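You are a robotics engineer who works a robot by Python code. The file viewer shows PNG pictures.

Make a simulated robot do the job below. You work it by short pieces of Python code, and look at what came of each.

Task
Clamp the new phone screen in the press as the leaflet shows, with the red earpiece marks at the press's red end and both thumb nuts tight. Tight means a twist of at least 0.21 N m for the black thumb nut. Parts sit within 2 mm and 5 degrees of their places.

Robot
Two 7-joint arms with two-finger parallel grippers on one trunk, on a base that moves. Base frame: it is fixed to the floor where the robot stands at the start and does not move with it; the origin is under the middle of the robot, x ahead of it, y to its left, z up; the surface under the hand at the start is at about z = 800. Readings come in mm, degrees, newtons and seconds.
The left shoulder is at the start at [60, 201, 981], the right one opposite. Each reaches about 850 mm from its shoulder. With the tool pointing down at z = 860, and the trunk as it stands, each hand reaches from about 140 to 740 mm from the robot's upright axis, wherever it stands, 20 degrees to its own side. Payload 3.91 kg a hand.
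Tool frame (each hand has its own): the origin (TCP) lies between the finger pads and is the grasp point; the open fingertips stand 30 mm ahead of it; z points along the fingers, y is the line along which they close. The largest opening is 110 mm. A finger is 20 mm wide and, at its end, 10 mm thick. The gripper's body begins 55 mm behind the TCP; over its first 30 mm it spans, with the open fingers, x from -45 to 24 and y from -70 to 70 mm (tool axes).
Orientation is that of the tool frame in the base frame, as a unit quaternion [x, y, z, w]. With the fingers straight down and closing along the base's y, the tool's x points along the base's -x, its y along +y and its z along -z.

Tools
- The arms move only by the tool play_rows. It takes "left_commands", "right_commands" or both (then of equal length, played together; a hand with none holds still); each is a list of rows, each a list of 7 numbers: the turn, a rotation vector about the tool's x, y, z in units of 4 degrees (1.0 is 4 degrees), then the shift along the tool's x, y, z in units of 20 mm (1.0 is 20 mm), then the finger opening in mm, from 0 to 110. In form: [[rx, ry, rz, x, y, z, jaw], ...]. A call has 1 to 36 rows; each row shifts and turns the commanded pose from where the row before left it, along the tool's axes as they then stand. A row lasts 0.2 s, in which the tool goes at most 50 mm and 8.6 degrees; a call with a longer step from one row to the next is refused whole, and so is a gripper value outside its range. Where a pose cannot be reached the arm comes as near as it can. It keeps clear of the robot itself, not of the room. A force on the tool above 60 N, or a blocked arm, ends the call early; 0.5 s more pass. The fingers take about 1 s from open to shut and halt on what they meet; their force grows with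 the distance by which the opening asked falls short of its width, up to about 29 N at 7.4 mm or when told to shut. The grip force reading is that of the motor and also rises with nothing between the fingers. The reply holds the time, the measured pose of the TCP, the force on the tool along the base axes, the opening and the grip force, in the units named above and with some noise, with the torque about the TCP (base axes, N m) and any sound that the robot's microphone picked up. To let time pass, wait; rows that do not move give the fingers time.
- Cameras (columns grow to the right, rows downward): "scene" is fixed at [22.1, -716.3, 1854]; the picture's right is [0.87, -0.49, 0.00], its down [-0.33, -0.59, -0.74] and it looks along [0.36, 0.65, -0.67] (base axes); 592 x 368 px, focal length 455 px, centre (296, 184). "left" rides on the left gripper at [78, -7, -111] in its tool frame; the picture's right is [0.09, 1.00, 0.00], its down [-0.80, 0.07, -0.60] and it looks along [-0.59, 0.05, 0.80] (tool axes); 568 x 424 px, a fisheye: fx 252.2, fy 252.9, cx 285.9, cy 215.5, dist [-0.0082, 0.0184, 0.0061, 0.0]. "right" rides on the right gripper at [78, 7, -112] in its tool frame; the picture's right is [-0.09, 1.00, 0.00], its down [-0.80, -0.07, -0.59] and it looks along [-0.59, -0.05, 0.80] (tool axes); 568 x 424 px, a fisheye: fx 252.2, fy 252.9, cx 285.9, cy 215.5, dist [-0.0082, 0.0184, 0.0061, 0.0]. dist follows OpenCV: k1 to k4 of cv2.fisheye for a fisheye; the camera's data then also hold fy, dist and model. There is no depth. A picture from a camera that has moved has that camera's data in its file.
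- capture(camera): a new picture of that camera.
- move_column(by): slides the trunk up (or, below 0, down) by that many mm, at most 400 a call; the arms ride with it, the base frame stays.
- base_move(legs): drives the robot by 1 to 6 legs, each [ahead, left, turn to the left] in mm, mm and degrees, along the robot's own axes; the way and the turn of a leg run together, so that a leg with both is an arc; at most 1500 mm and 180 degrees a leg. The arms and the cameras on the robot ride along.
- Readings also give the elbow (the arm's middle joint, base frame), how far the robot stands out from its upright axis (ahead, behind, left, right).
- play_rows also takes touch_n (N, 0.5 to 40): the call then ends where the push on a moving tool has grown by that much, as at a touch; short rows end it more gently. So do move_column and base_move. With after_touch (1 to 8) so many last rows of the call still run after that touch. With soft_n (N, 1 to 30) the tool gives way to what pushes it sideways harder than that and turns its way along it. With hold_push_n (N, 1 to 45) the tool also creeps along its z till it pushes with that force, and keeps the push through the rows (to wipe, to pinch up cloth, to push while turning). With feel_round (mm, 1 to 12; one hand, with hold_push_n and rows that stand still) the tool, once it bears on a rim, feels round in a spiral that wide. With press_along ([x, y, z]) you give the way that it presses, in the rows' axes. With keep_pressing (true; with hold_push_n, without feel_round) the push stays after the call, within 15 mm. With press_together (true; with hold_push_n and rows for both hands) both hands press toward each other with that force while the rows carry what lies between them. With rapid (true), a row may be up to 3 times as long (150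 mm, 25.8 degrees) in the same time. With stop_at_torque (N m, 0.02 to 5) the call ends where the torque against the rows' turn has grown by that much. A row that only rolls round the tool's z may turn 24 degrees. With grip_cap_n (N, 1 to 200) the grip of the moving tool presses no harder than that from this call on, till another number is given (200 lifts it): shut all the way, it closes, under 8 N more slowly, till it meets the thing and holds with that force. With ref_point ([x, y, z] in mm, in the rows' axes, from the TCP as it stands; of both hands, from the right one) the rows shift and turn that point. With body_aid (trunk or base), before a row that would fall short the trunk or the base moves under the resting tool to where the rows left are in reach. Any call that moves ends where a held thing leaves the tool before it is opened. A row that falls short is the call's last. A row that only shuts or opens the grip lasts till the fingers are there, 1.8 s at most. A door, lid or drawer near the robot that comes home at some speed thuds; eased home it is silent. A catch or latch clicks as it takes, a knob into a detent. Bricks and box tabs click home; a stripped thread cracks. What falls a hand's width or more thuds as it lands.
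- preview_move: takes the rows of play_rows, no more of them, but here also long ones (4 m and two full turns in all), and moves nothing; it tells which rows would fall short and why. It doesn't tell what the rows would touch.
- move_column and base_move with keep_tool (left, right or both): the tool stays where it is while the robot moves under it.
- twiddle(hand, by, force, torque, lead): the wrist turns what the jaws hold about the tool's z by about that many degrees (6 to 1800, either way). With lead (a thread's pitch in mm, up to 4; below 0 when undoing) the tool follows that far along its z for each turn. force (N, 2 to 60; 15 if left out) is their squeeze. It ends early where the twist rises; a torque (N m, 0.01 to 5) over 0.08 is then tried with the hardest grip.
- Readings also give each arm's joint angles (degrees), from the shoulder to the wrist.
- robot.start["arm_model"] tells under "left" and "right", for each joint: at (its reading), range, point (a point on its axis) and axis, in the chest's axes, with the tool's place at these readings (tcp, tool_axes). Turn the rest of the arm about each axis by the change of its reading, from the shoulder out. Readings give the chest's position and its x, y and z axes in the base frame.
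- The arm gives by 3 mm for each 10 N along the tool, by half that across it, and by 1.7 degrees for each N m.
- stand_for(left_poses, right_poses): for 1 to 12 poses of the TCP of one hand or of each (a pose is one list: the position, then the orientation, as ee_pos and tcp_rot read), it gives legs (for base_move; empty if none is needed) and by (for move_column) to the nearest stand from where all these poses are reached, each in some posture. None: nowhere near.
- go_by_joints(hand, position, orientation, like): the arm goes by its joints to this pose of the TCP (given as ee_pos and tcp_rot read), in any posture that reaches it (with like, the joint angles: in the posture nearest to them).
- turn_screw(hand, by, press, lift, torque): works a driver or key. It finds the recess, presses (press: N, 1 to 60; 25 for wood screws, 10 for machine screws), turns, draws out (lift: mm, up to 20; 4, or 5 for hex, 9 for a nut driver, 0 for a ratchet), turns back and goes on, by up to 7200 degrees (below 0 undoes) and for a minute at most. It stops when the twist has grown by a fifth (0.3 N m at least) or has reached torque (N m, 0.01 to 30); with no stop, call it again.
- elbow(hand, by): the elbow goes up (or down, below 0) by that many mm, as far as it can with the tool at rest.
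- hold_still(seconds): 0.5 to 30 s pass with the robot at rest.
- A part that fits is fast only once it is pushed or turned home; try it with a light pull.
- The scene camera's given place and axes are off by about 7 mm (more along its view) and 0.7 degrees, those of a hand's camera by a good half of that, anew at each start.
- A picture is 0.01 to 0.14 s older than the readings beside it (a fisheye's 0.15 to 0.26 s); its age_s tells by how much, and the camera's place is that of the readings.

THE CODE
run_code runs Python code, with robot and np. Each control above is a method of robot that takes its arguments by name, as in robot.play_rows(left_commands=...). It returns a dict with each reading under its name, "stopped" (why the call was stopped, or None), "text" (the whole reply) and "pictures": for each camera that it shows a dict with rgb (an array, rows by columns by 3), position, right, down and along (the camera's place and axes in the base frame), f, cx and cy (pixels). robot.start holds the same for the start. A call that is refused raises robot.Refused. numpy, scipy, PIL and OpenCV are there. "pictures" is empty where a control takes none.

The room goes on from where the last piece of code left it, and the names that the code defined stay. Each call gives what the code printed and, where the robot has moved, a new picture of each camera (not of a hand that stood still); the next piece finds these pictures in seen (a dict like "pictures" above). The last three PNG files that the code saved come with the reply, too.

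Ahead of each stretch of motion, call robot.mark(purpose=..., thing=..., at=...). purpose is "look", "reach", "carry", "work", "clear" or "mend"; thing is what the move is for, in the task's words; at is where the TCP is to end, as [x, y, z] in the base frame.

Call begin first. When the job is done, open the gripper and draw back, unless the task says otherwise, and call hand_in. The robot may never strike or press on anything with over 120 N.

Request:
begin()

```text
The code runs in /workdir/runs/start0.
clock: 0.0
left_ee_pos: [390.1, 468.1, 1100.0]
left_tcp_rot: [0.0, 1.0, -0.001, 0.0]
left_contact_force: [-0.6, -0.2, -0.2]
left_torque: [0.0, -0.04, 0.0]
left_gripper_width: 110.1
left_grasp_force: 0.1
left_joint angles: [20.1, 8.7, -3.3, 69.8, -17.9, 93.1, -25.6]
left_elbow: [109.8, 331.6, 1288.5]
right_ee_pos: [307.9, 12.2, 1063.5]
right_tcp_rot: [-0.001, 1.0, 0.0, 0.001]
right_contact_force: [0.6, 0.3, 0.1]
right_torque: [0.01, 0.0, 0.01]
right_gripper_width: 110.1
right_grasp_force: 0.1
right_joint angles: [-49.6, 17.4, 0.8, 96.1, -13.0, 82.3, 54.0]
right_elbow: [125.3, -240.1, 1307.1]
trunk travel left (down, up): [-425.0, 165.0]
robot x, y, heading: [0.4, -0.0, 0.2]
stands out: [440.0, 287.0, 538.0, 307.0]
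chest position: [1.5, 1.8, 980.3]
chest axes: [[1.0, 0.0, -0.0012], [0.0, 1.0, -0.0009], [0.0012, 0.0009, 1.0]]
at 0 s; pictures: scene, right, left
```

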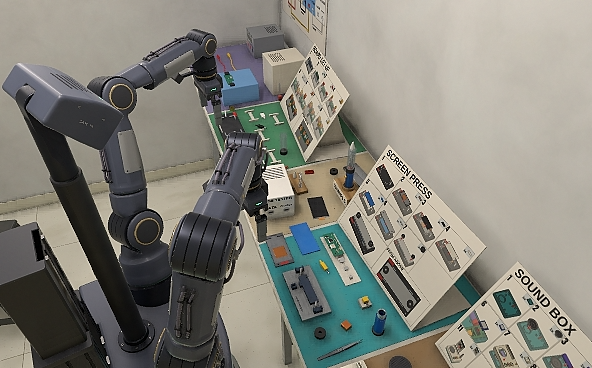

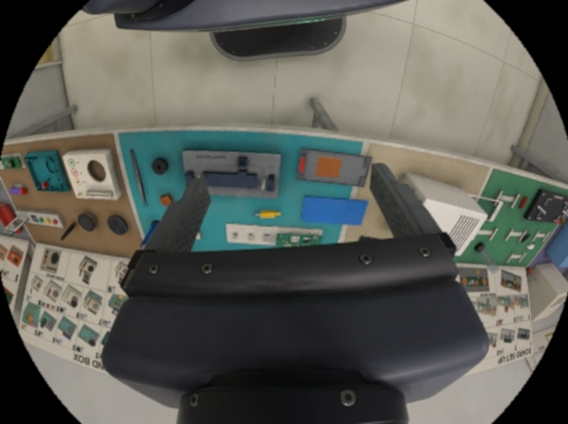

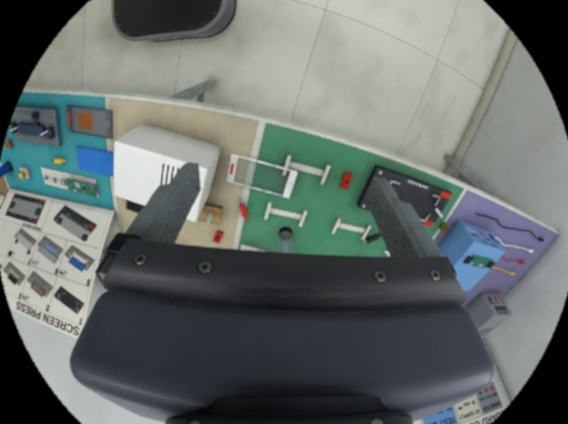

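```python
import cv2, os
from PIL import Image
print(robot.start.keys())
P=robot.start['pictures']
for k,v in P.items():
    print(k,{a:(b if a!='rgb' else b.shape) for a,b in v.items()})
def save(rgb,name,box=None,s=4):
    im=Image.fromarray(rgb)
    if box: im=im.crop(box)
    im=im.resize((int(im.width*s),int(im.height*s)),Image.LANCZOS)
    im.save(name)
save(P['scene']['rgb'],'a.png',(330,135,500,335),6)
save(P['scene']['rgb'],'b.png',(250,200,420,368),6)
save(P['right']['rgb'],'c.png',(110,120,400,270),4)
```

```text
dict_keys(['stopped', 'text', 'clock', 'left_ee_pos', 'left_tcp_rot', 'left_contact_force', 'left_torque', 'left_gripper_width', 'left_grasp_force', 'left_joint angles', 'left_elbow', 'right_ee_pos', 'right_tcp_rot', 'right_contact_force', 'right_torque', 'right_gripper_width', 'right_grasp_force', 'right_joint angles', 'right_elbow', 'trunk travel left (down, up)', 'robot x, y, heading', 'stands out', 'chest position', 'chest axes', 'pictures', 'arm_model'])
scene {'position': array([  22.1, -716.3, 1854. ]), 'right': array([ 0.8721, -0.4893,  0.    ]), 'down': array([-0.3284, -0.5853, -0.7414]), 'along': array([ 0.3628,  0.6465, -0.6711]), 'f': 455.3, 'cx': 296.0, 'cy': 184.0, 'age_s': 0.105, 'rgb': (368, 592, 3)}
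right {'position': array([ 229.5,   18.4, 1176.6]), 'right': array([8.93e-02, 9.96e-01, 8.00e-04]), 'down': array([ 0.7995, -0.072 ,  0.5963]), 'along': array([ 0.594 , -0.0525, -0.8028]), 'f': 252.2, 'cx': 285.9, 'cy': 215.5, 'fy': 252.9, 'dist': array([-0.0082,  0.0184,  0.0061,  0.    ]), 'model': 'fisheye', 'age_s': 0.181, 'rgb': (424, 568, 3)}
left {'position': array([ 311.9,  460.2, 1212.5]), 'right': array([-8.760e-02,  9.961e-01, -2.000e-04]), 'down': array([0.8018, 0.0707, 0.5934]), 'along': array([ 0.5911,  0.0519, -0.805 ]), 'f': 252.2, 'cx': 285.9, 'cy': 215.5, 'fy': 252.9, 'dist': array([-0.0082,  0.0184,  0.0061,  0.    ]), 'model': 'fisheye', 'age_s': 0.175, 'rgb': (424, 568, 3)}
at 0 s; pictures: a.png, b.png, c.png
```

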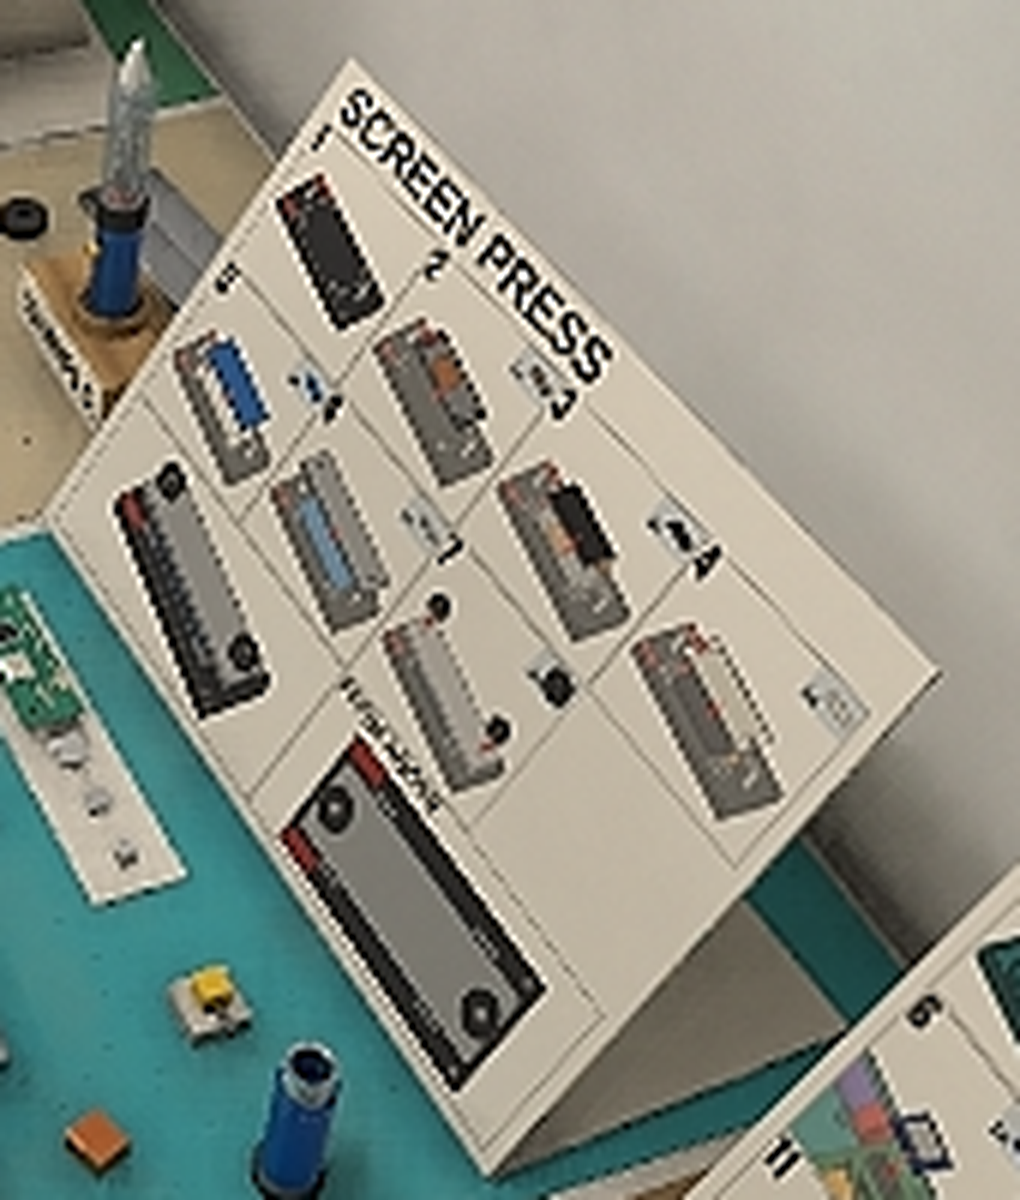

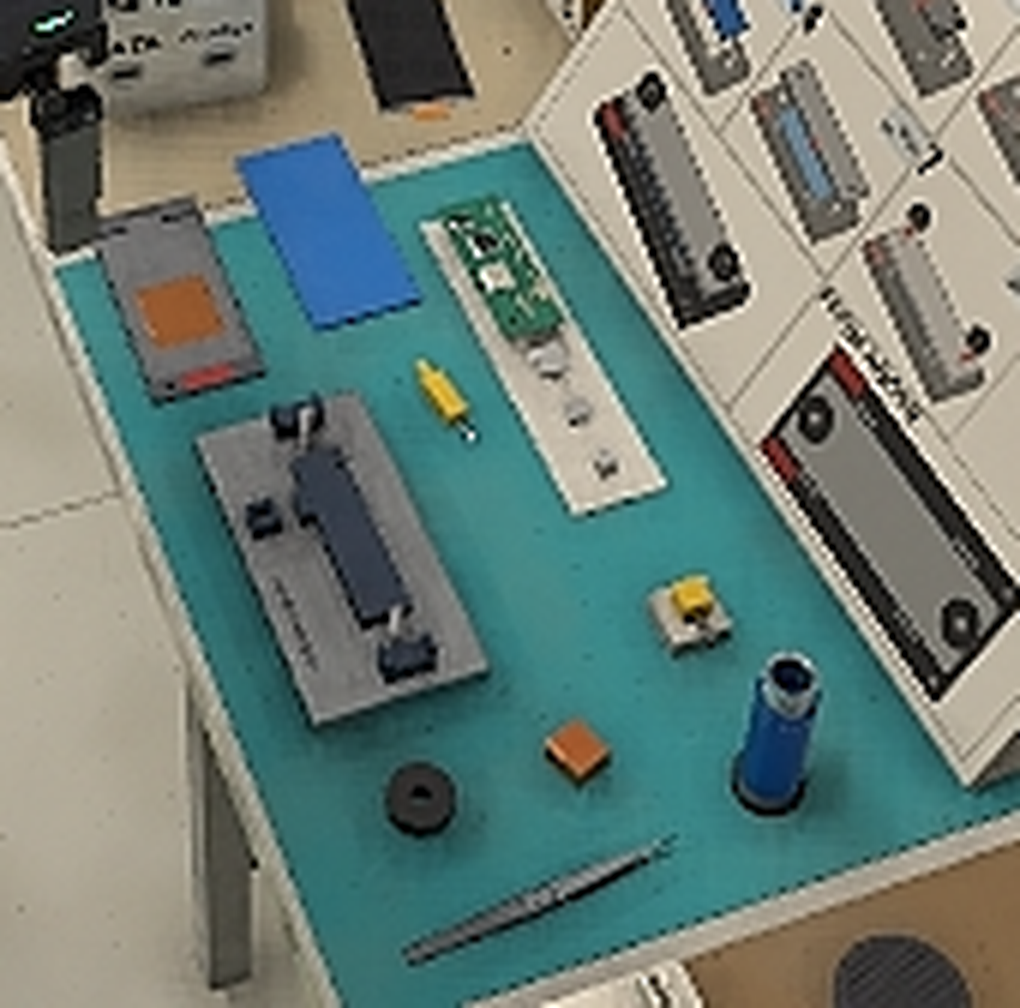

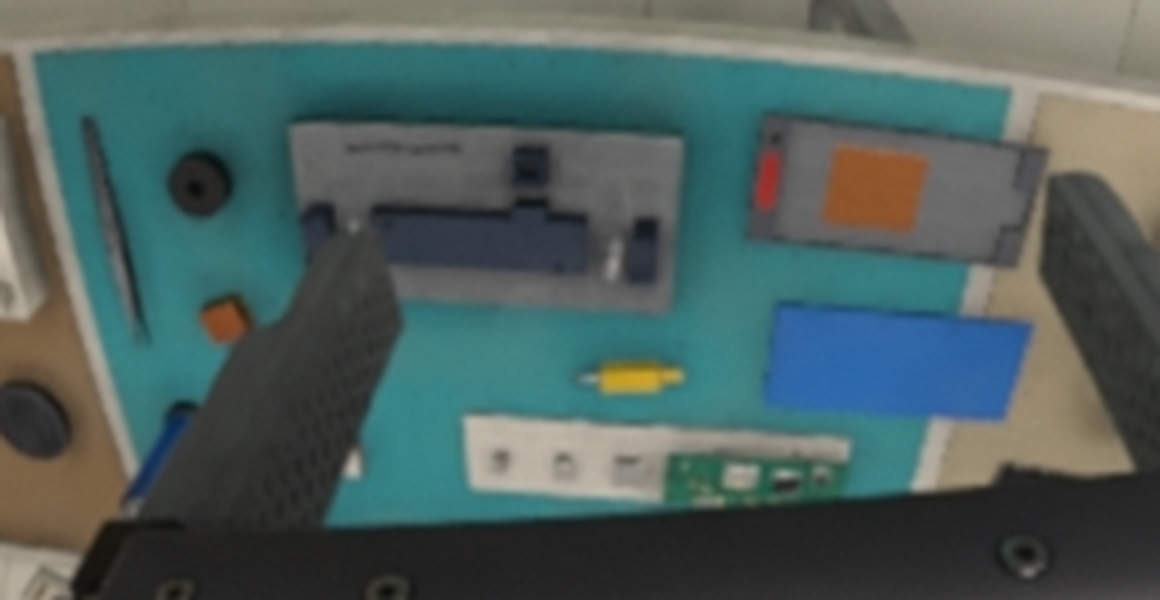

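```python
save(P['scene']['rgb'],'a.png',(190,60,380,240),6)
save(P['left']['rgb'],'b.png',(210,120,480,290),4.5)
save(P['left']['rgb'],'c.png',(0,80,240,340),4.5)
```

```text
at 0 s; pictures: a.png, b.png, c.png
```

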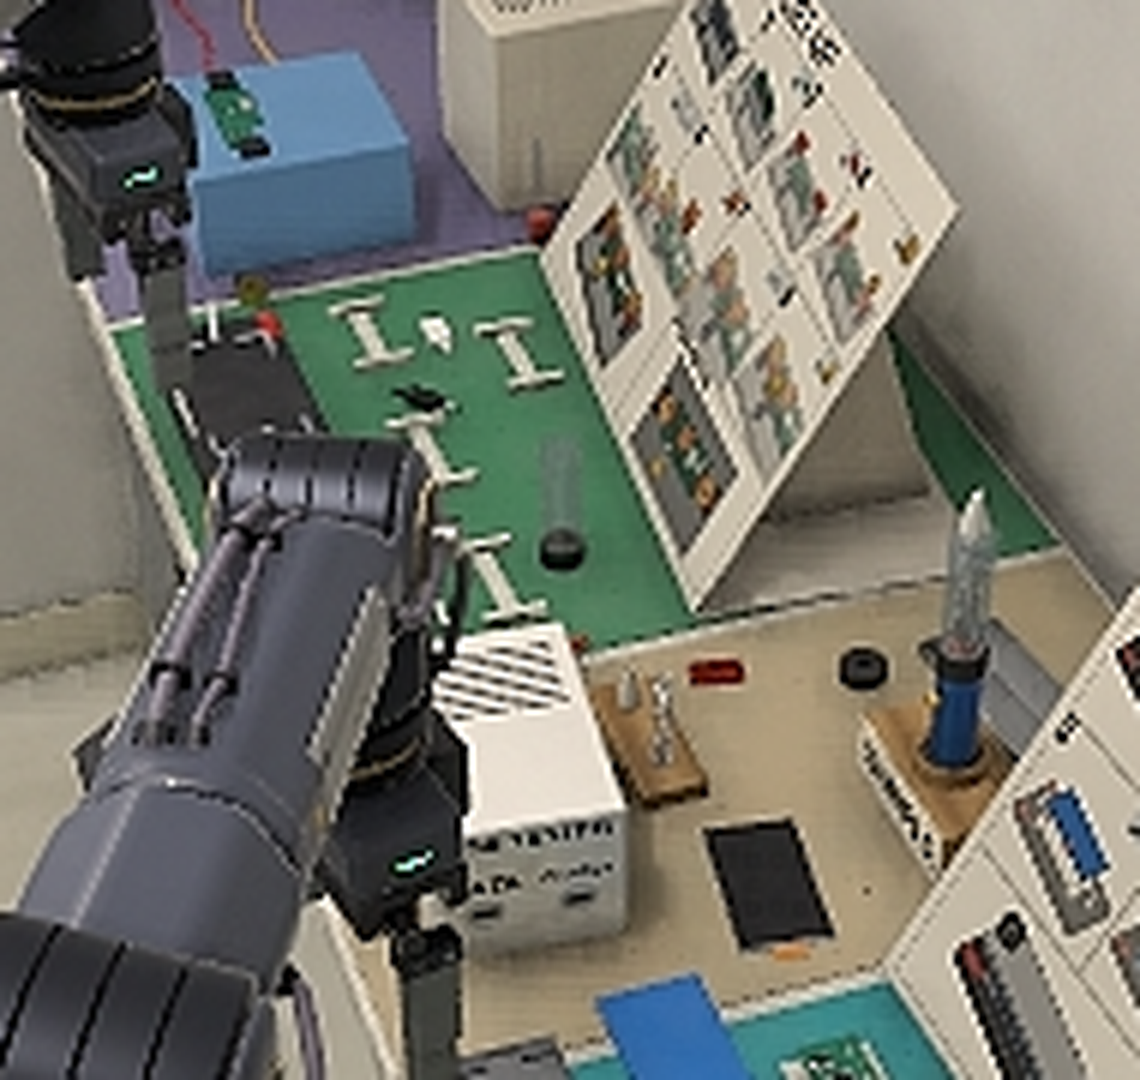

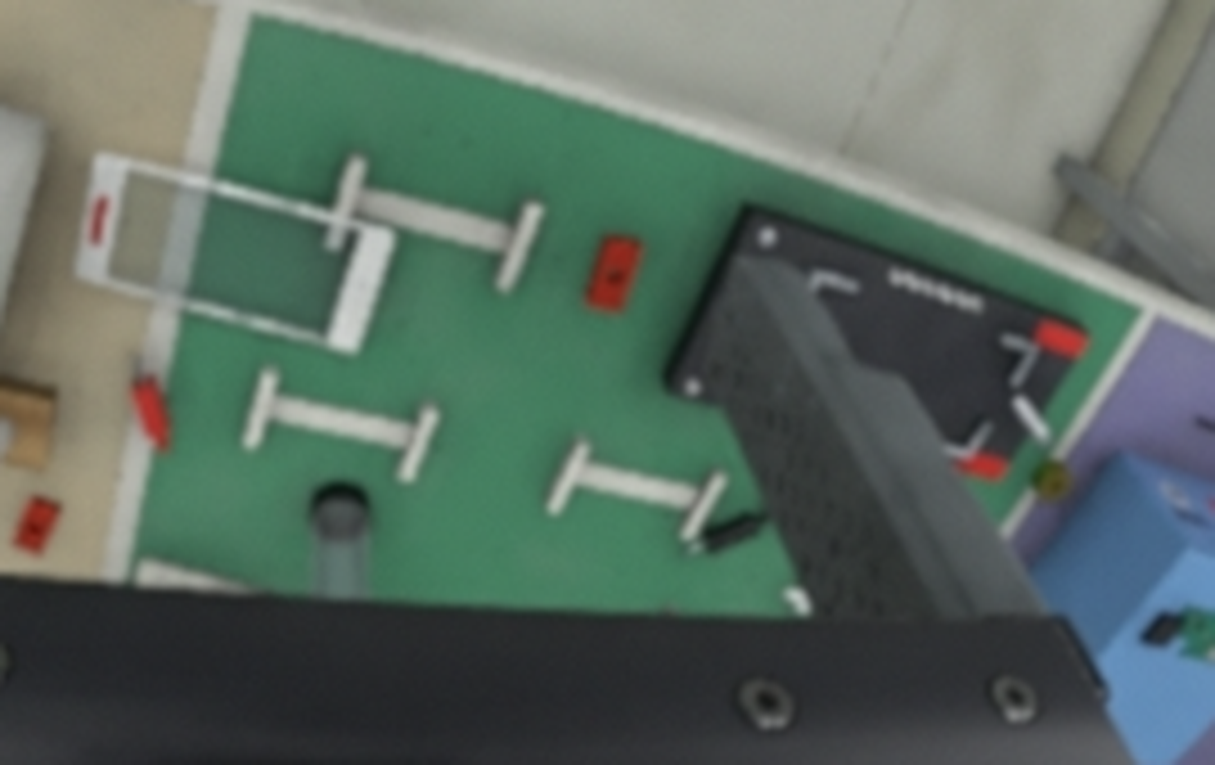

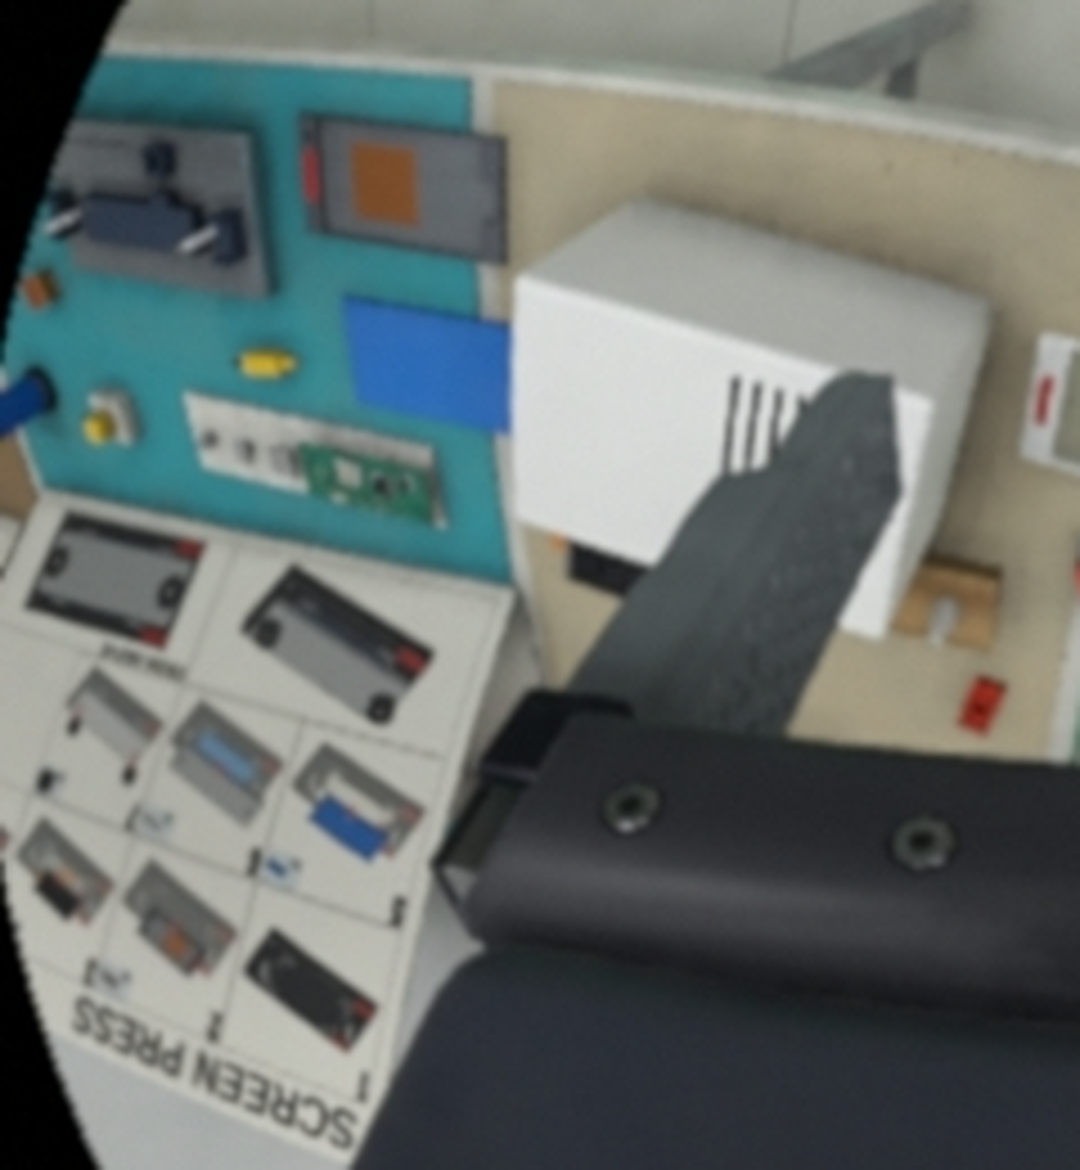

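```python
from scipy.spatial.transform import Rotation as Rot
from PIL import ImageDraw
def proj(c,X):
    X=np.asarray(X,float); d=X-c['position']
    x=d@c['right']; y=d@c['down']; z=d@c['along']
    if c.get('model')=='fisheye':
        r=np.hypot(x,y)+1e-9; th=np.arctan2(r,z); k=c['dist']
        td=th*(1+k[0]*th**2+k[1]*th**4+k[2]*th**6+k[3]*th**8)
        return np.stack([c['cx']+c['f']*td*x/r, c['cy']+c['fy']*td*y/r],-1)
    return np.stack([c['cx']+c['f']*x/z, c['cy']+c['f']*y/z],-1)
def ray(c,u,v):
    if c.get('model')=='fisheye':
        a=(u-c['cx'])/c['f']; b=(v-c['cy'])/c['fy']; td=np.hypot(a,b)+1e-12; k=c['dist']; th=td
        for i in range(20):
            th=td/(1+k[0]*th**2+k[1]*th**4+k[2]*th**6+k[3]*th**8)
        d=np.array([np.sin(th)*a/td,np.sin(th)*b/td,np.cos(th)])
    else:
        d=np.array([(u-c['cx'])/c['f'],(v-c['cy'])/c['f'],1.])
    w=d[0]*c['right']+d[1]*c['down']+d[2]*c['along']
    return w/np.linalg.norm(w)
def bp(c,u,v,z=800):
    w=ray(c,u,v); t=(z-c['position'][2])/w[2]
    return c['position']+t*w
def ortho(c,x0,x1,y0,y1,z=800,s=2,grid=50,name=None):
    # picture: up = +x, left = +y
    xs=x1-(np.arange(int((x1-x0)*s))+.5)/s; ys=y1-(np.arange(int((y1-y0)*s))+.5)/s
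    X,Y=np.meshgrid(xs,ys,indexing='ij')
    uv=proj(c,np.stack([X,Y,np.full_like(X,z)],-1)).astype(np.float32)
    im=cv2.remap(c['rgb'],uv[...,0],uv[...,1],cv2.INTER_CUBIC)
    I=Image.fromarray(im)
    if grid:
        D=ImageDraw.Draw(I)
        for x in np.arange(np.ceil(x0/grid)*grid,x1,grid):
            for y in np.arange(np.ceil(y0/grid)*grid,y1,grid):
                u=(y1-y)*s; v=(x1-x)*s
                D.line([u-3,v,u+3,v],fill=(255,255,0)); D.line([u,v-3,u,v+3],fill=(255,255,0))
            D.text((2,(x1-x)*s-5),str(int(x)),fill=(255,0,255))
        for y in np.arange(np.ceil(y0/grid)*grid,y1,grid):
            D.text(((y1-y)*s-8,2),str(int(y)),fill=(255,0,255))
    if name: I.save(name)
    return I
ortho(P['scene'],200,900,-400,900,s=1.2,name='a.png')
ortho(P['left'],200,900,-400,900,s=1.2,name='b.png')
ortho(P['right'],200,900,-400,900,s=1.2,name='c.png')
```

```text
at 0 s; pictures: a.png, b.png, c.png
```

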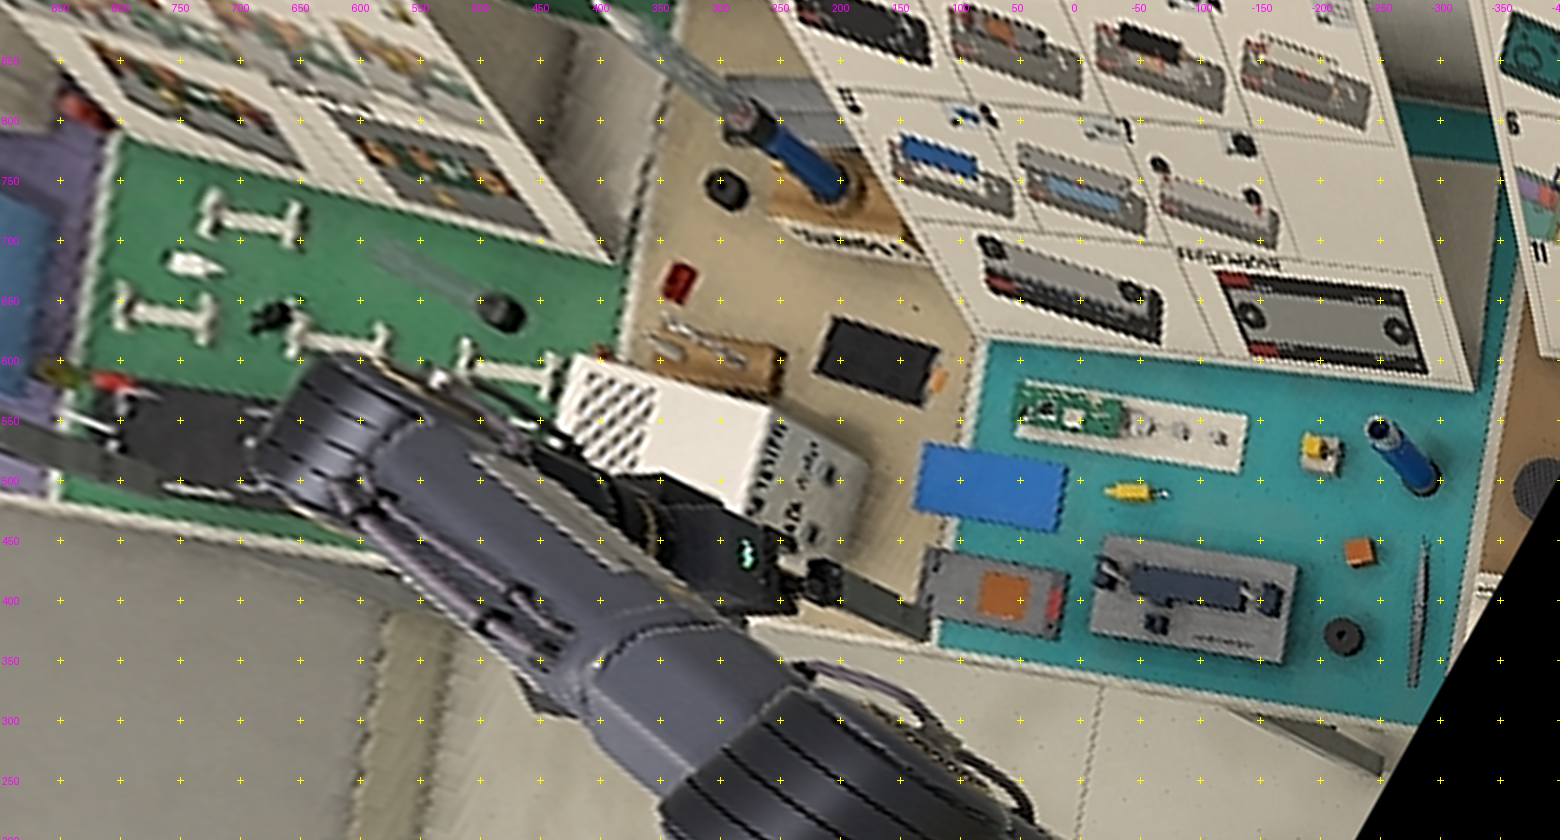

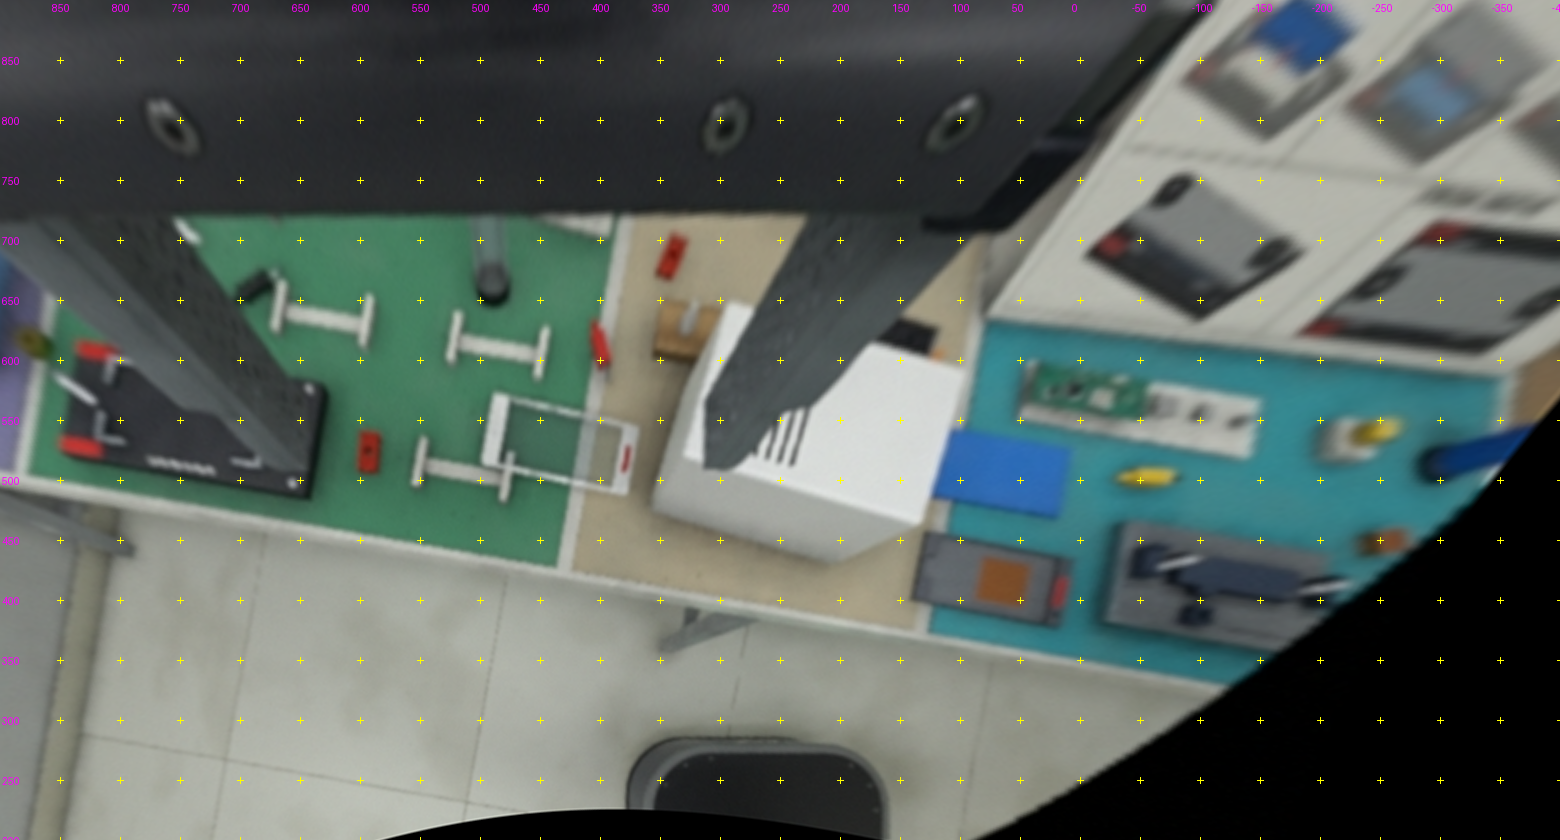

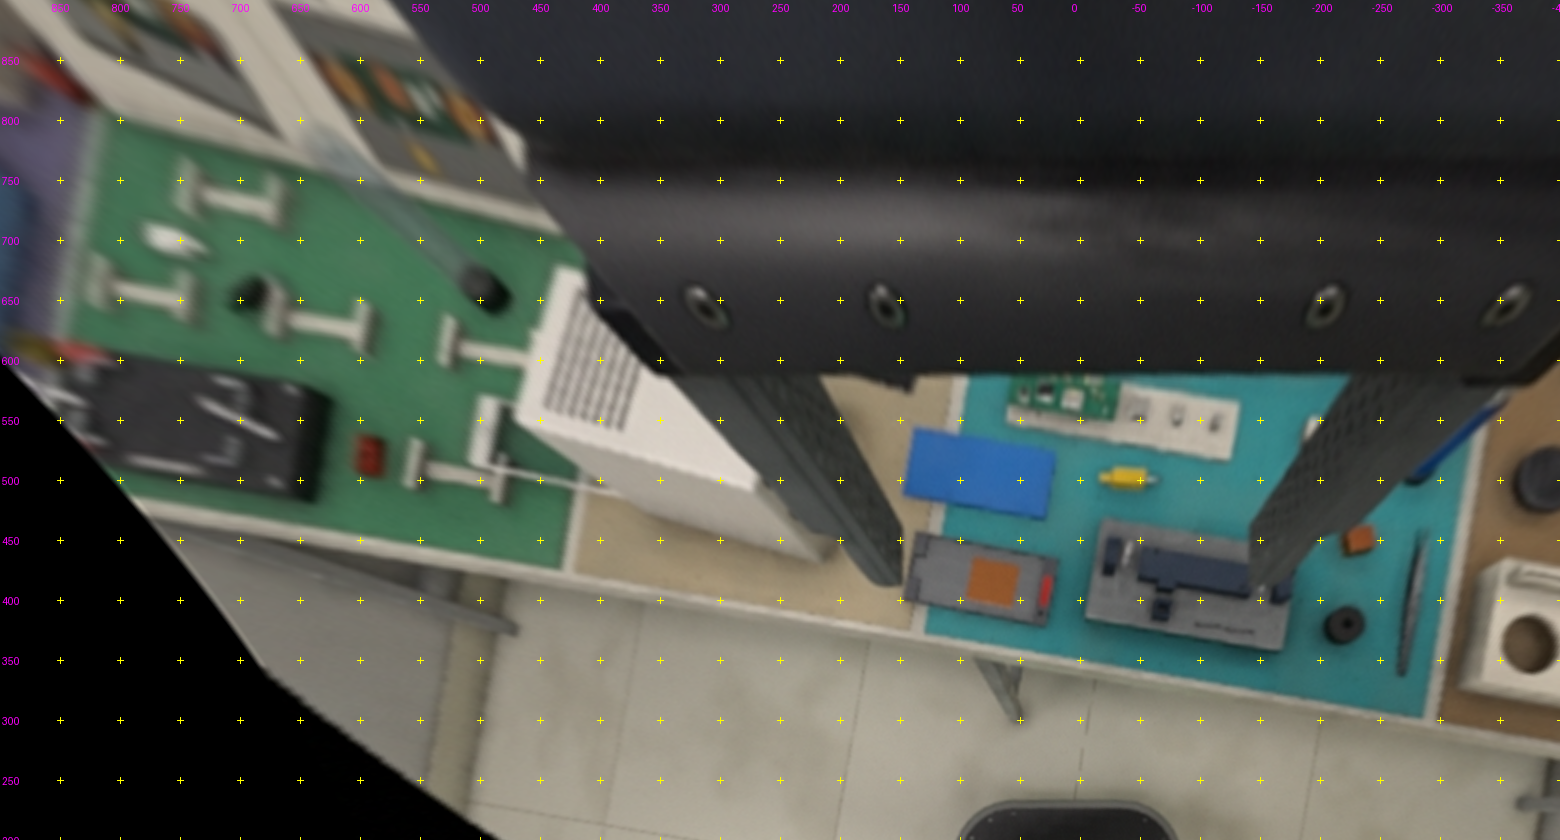

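```python
def cap(name,n=6):
    L=[]
    for i in range(n):
        r=robot.capture(camera=name)
        c=r['pictures'][name] if 'pictures' in r else r
        L.append(c)
    c=dict(L[-1]); c['rgb']=np.clip(np.mean([l['rgb'].astype(float) for l in L],0)+.5,0,255).astype(np.uint8)
    if name!='scene':
        for k in ['position','right','down','along']:
            c[k]=np.mean([l[k] for l in L],0)
    return c
r=robot.capture(camera='scene'); print(r.keys()); print(r['text'])
S0=cap('scene',8); L0=cap('left',8); R0=cap('right',8)
src=np.float32([[330+350/6,135+58/6],[330+940/6,135+672/6],[330+492/6,135+1178/6],[330+45/6,135+525/6]])-0.5
W,H=1400,1150
M=cv2.getPerspectiveTransform(src,np.float32([[0,0],[W,0],[W,H],[0,H]]))
Image.fromarray(cv2.warpPerspective(S0['rgb'],M,(W,H),flags=cv2.INTER_CUBIC)).save('a.png')
print(bp(S0,*src[2]),bp(S0,*src[3]))
save(np.ascontiguousarray(L0['rgb'][::-1,::-1]),'b.png',(568-125,424-340,568,424-180),8)
```

```text
dict_keys(['stopped', 'text', 'taken', 'pictures'])
taken
[ 575.76264404 -329.97598091  800.        ] [617.31027305  79.74272067 800.        ]
at 0 s; pictures: a.png, b.png
```

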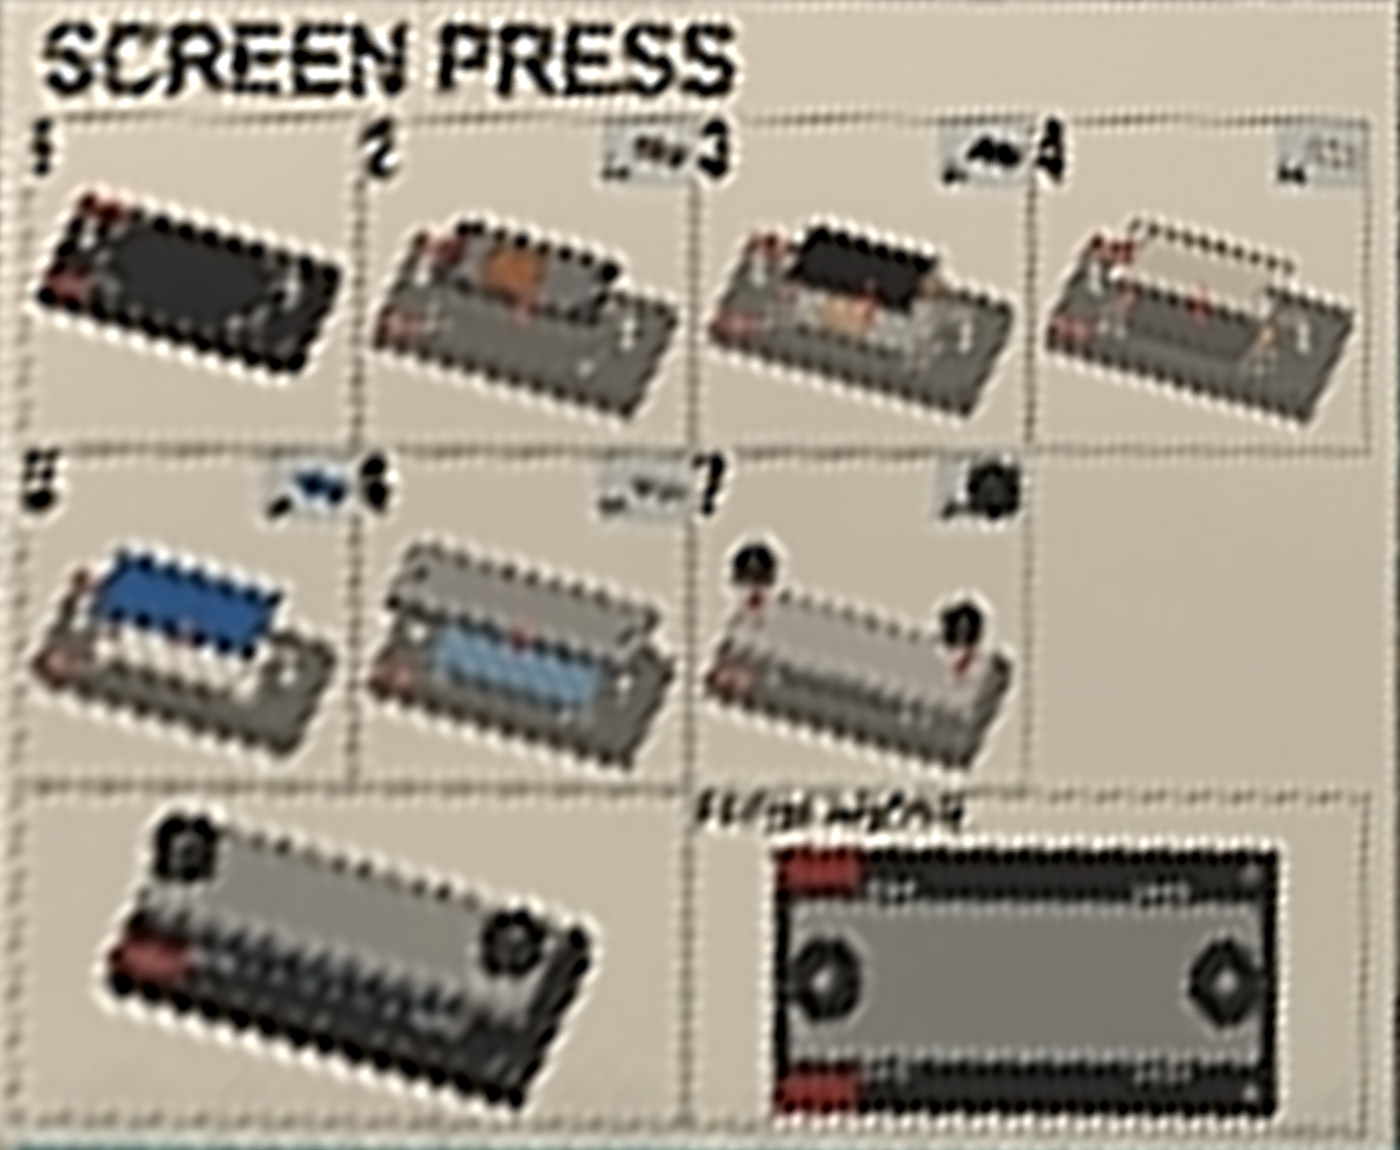

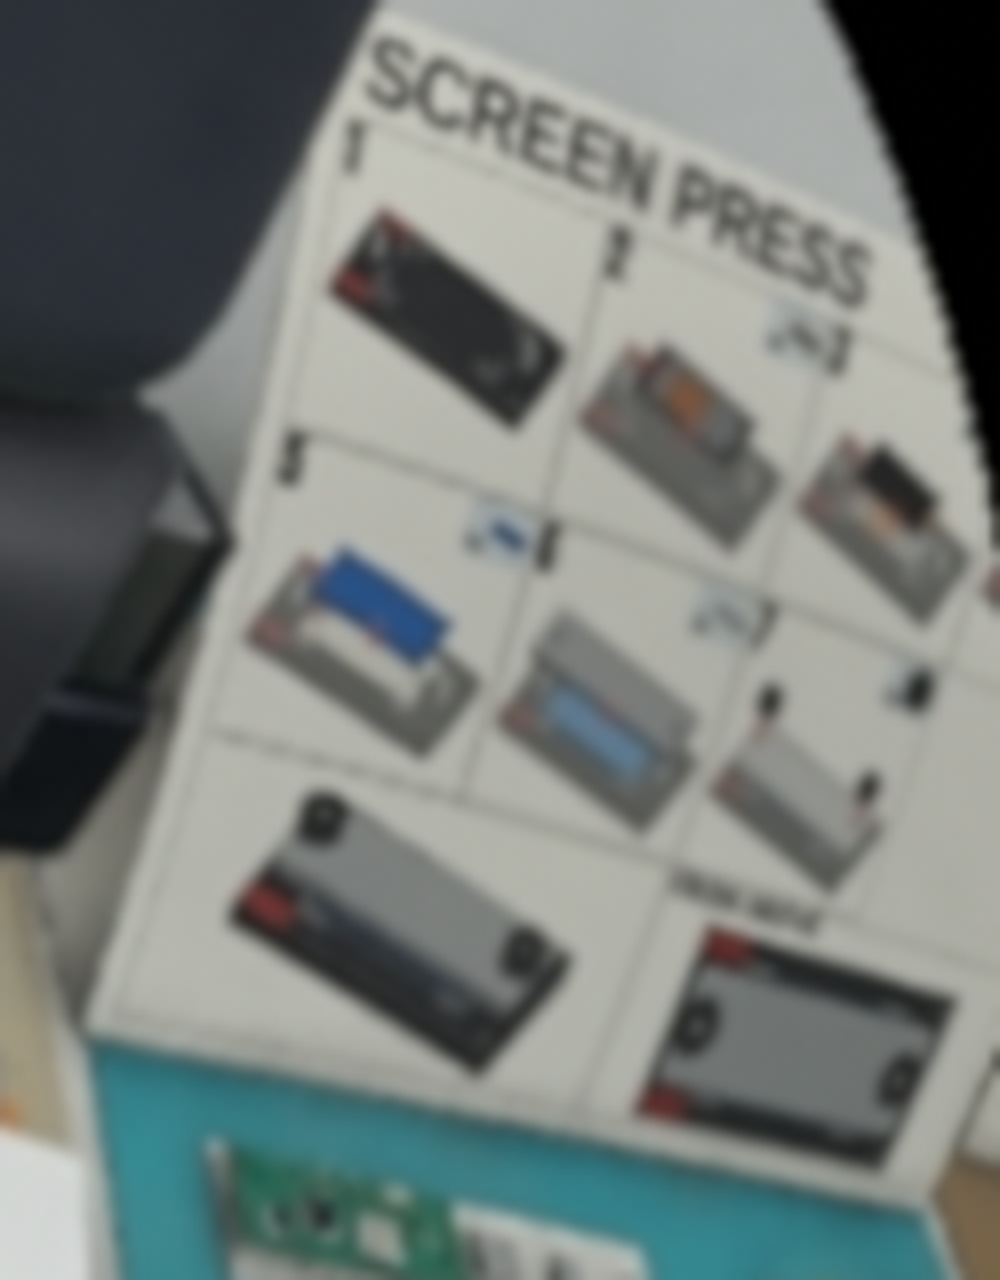

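```python
import json
am=robot.start['arm_model']
for h in ['left','right']:
    print(h)
    for k,v in am[h].items():
        if isinstance(v,list) and isinstance(v[0],dict):
            for j in v: print('  ',j)
        else: print('  ',k,v)
def tri(obs):
    A=np.zeros((3,3));b=np.zeros(3)
    for c,u,v in obs:
        w=ray(c,u,v); Pm=np.eye(3)-np.outer(w,w); A+=Pm; b+=Pm@c['position']
    X=np.linalg.solve(A,b)
    return X.round(1),[np.round(proj(c,X)-[u,v],1) for c,u,v in obs]
save(S0['rgb'],'a.png',(255,130,385,235),10)
save(R0['rgb'],'b.png',(340,130,568,300),6)
save(S0['rgb'],'c.png',(0,130,330,368),4)
```

```text
left
   at [20.06, 8.7, -3.28, 69.82, -17.89, 93.13, -25.58]
   range [[-129.0, 129.0], [-84.0, 118.0], [-147.0, 147.0], [2.0, 152.0], [-164.0, 164.0], [-115.0, 115.0], [-172.0, 172.0]]
   point [[59.0, 145.4, -150.8], [58.8, 200.5, 0.5], [73.1, 239.7, 92.9], [106.4, 331.2, 308.5], [196.3, 374.3, 314.2], [387.4, 465.7, 326.1], [387.5, 465.8, 256.1]]
   axis [[-0.0012, 0.342, 0.9397], [-0.3426, 0.8827, -0.3217], [-0.1409, -0.3868, -0.9113], [-0.3952, 0.866, -0.3065], [-0.9006, -0.431, -0.0564], [-0.4317, 0.902, 0.0002], [-0.0016, -0.001, 1.0]]
   slides [False, False, False, False, False, False, False]
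   tcp [387.7, 465.9, 121.1]
   tool_axes [[-1.0, 0.0001, -0.0016], [0.0001, 1.0, 0.001], [0.0016, 0.001, -1.0]]
right
   at [-49.65, 17.37, 0.82, 96.07, -13.02, 82.34, 54.0]
   range [[-129.0, 129.0], [-84.0, 118.0], [-147.0, 147.0], [2.0, 152.0], [-164.0, 164.0], [-115.0, 115.0], [-172.0, 172.0]]
   point [[59.0, -147.0, -151.0], [58.8, -202.3, 0.1], [78.3, -213.9, 98.9], [123.7, -241.0, 329.6], [182.0, -160.9, 316.6], [305.7, 9.2, 289.2], [305.9, 9.4, 219.2]]
   axis [[0.0012, 0.3438, -0.9391], [-0.7624, 0.608, 0.2217], [0.1921, -0.1144, 0.9747], [-0.7712, 0.5967, 0.2221], [0.5832, 0.8019, -0.1294], [-0.8089, 0.588, -0.0013], [0.0033, 0.0024, -1.0]]
   slides [False, False, False, False, False, False, False]
   tcp [306.4, 9.7, 84.2]
   tool_axes [[-1.0, 0.0004, -0.0033], [0.0004, 1.0, 0.0024], [0.0033, 0.0024, -1.0]]
at 0 s; pictures: a.png, b.png, c.png
```

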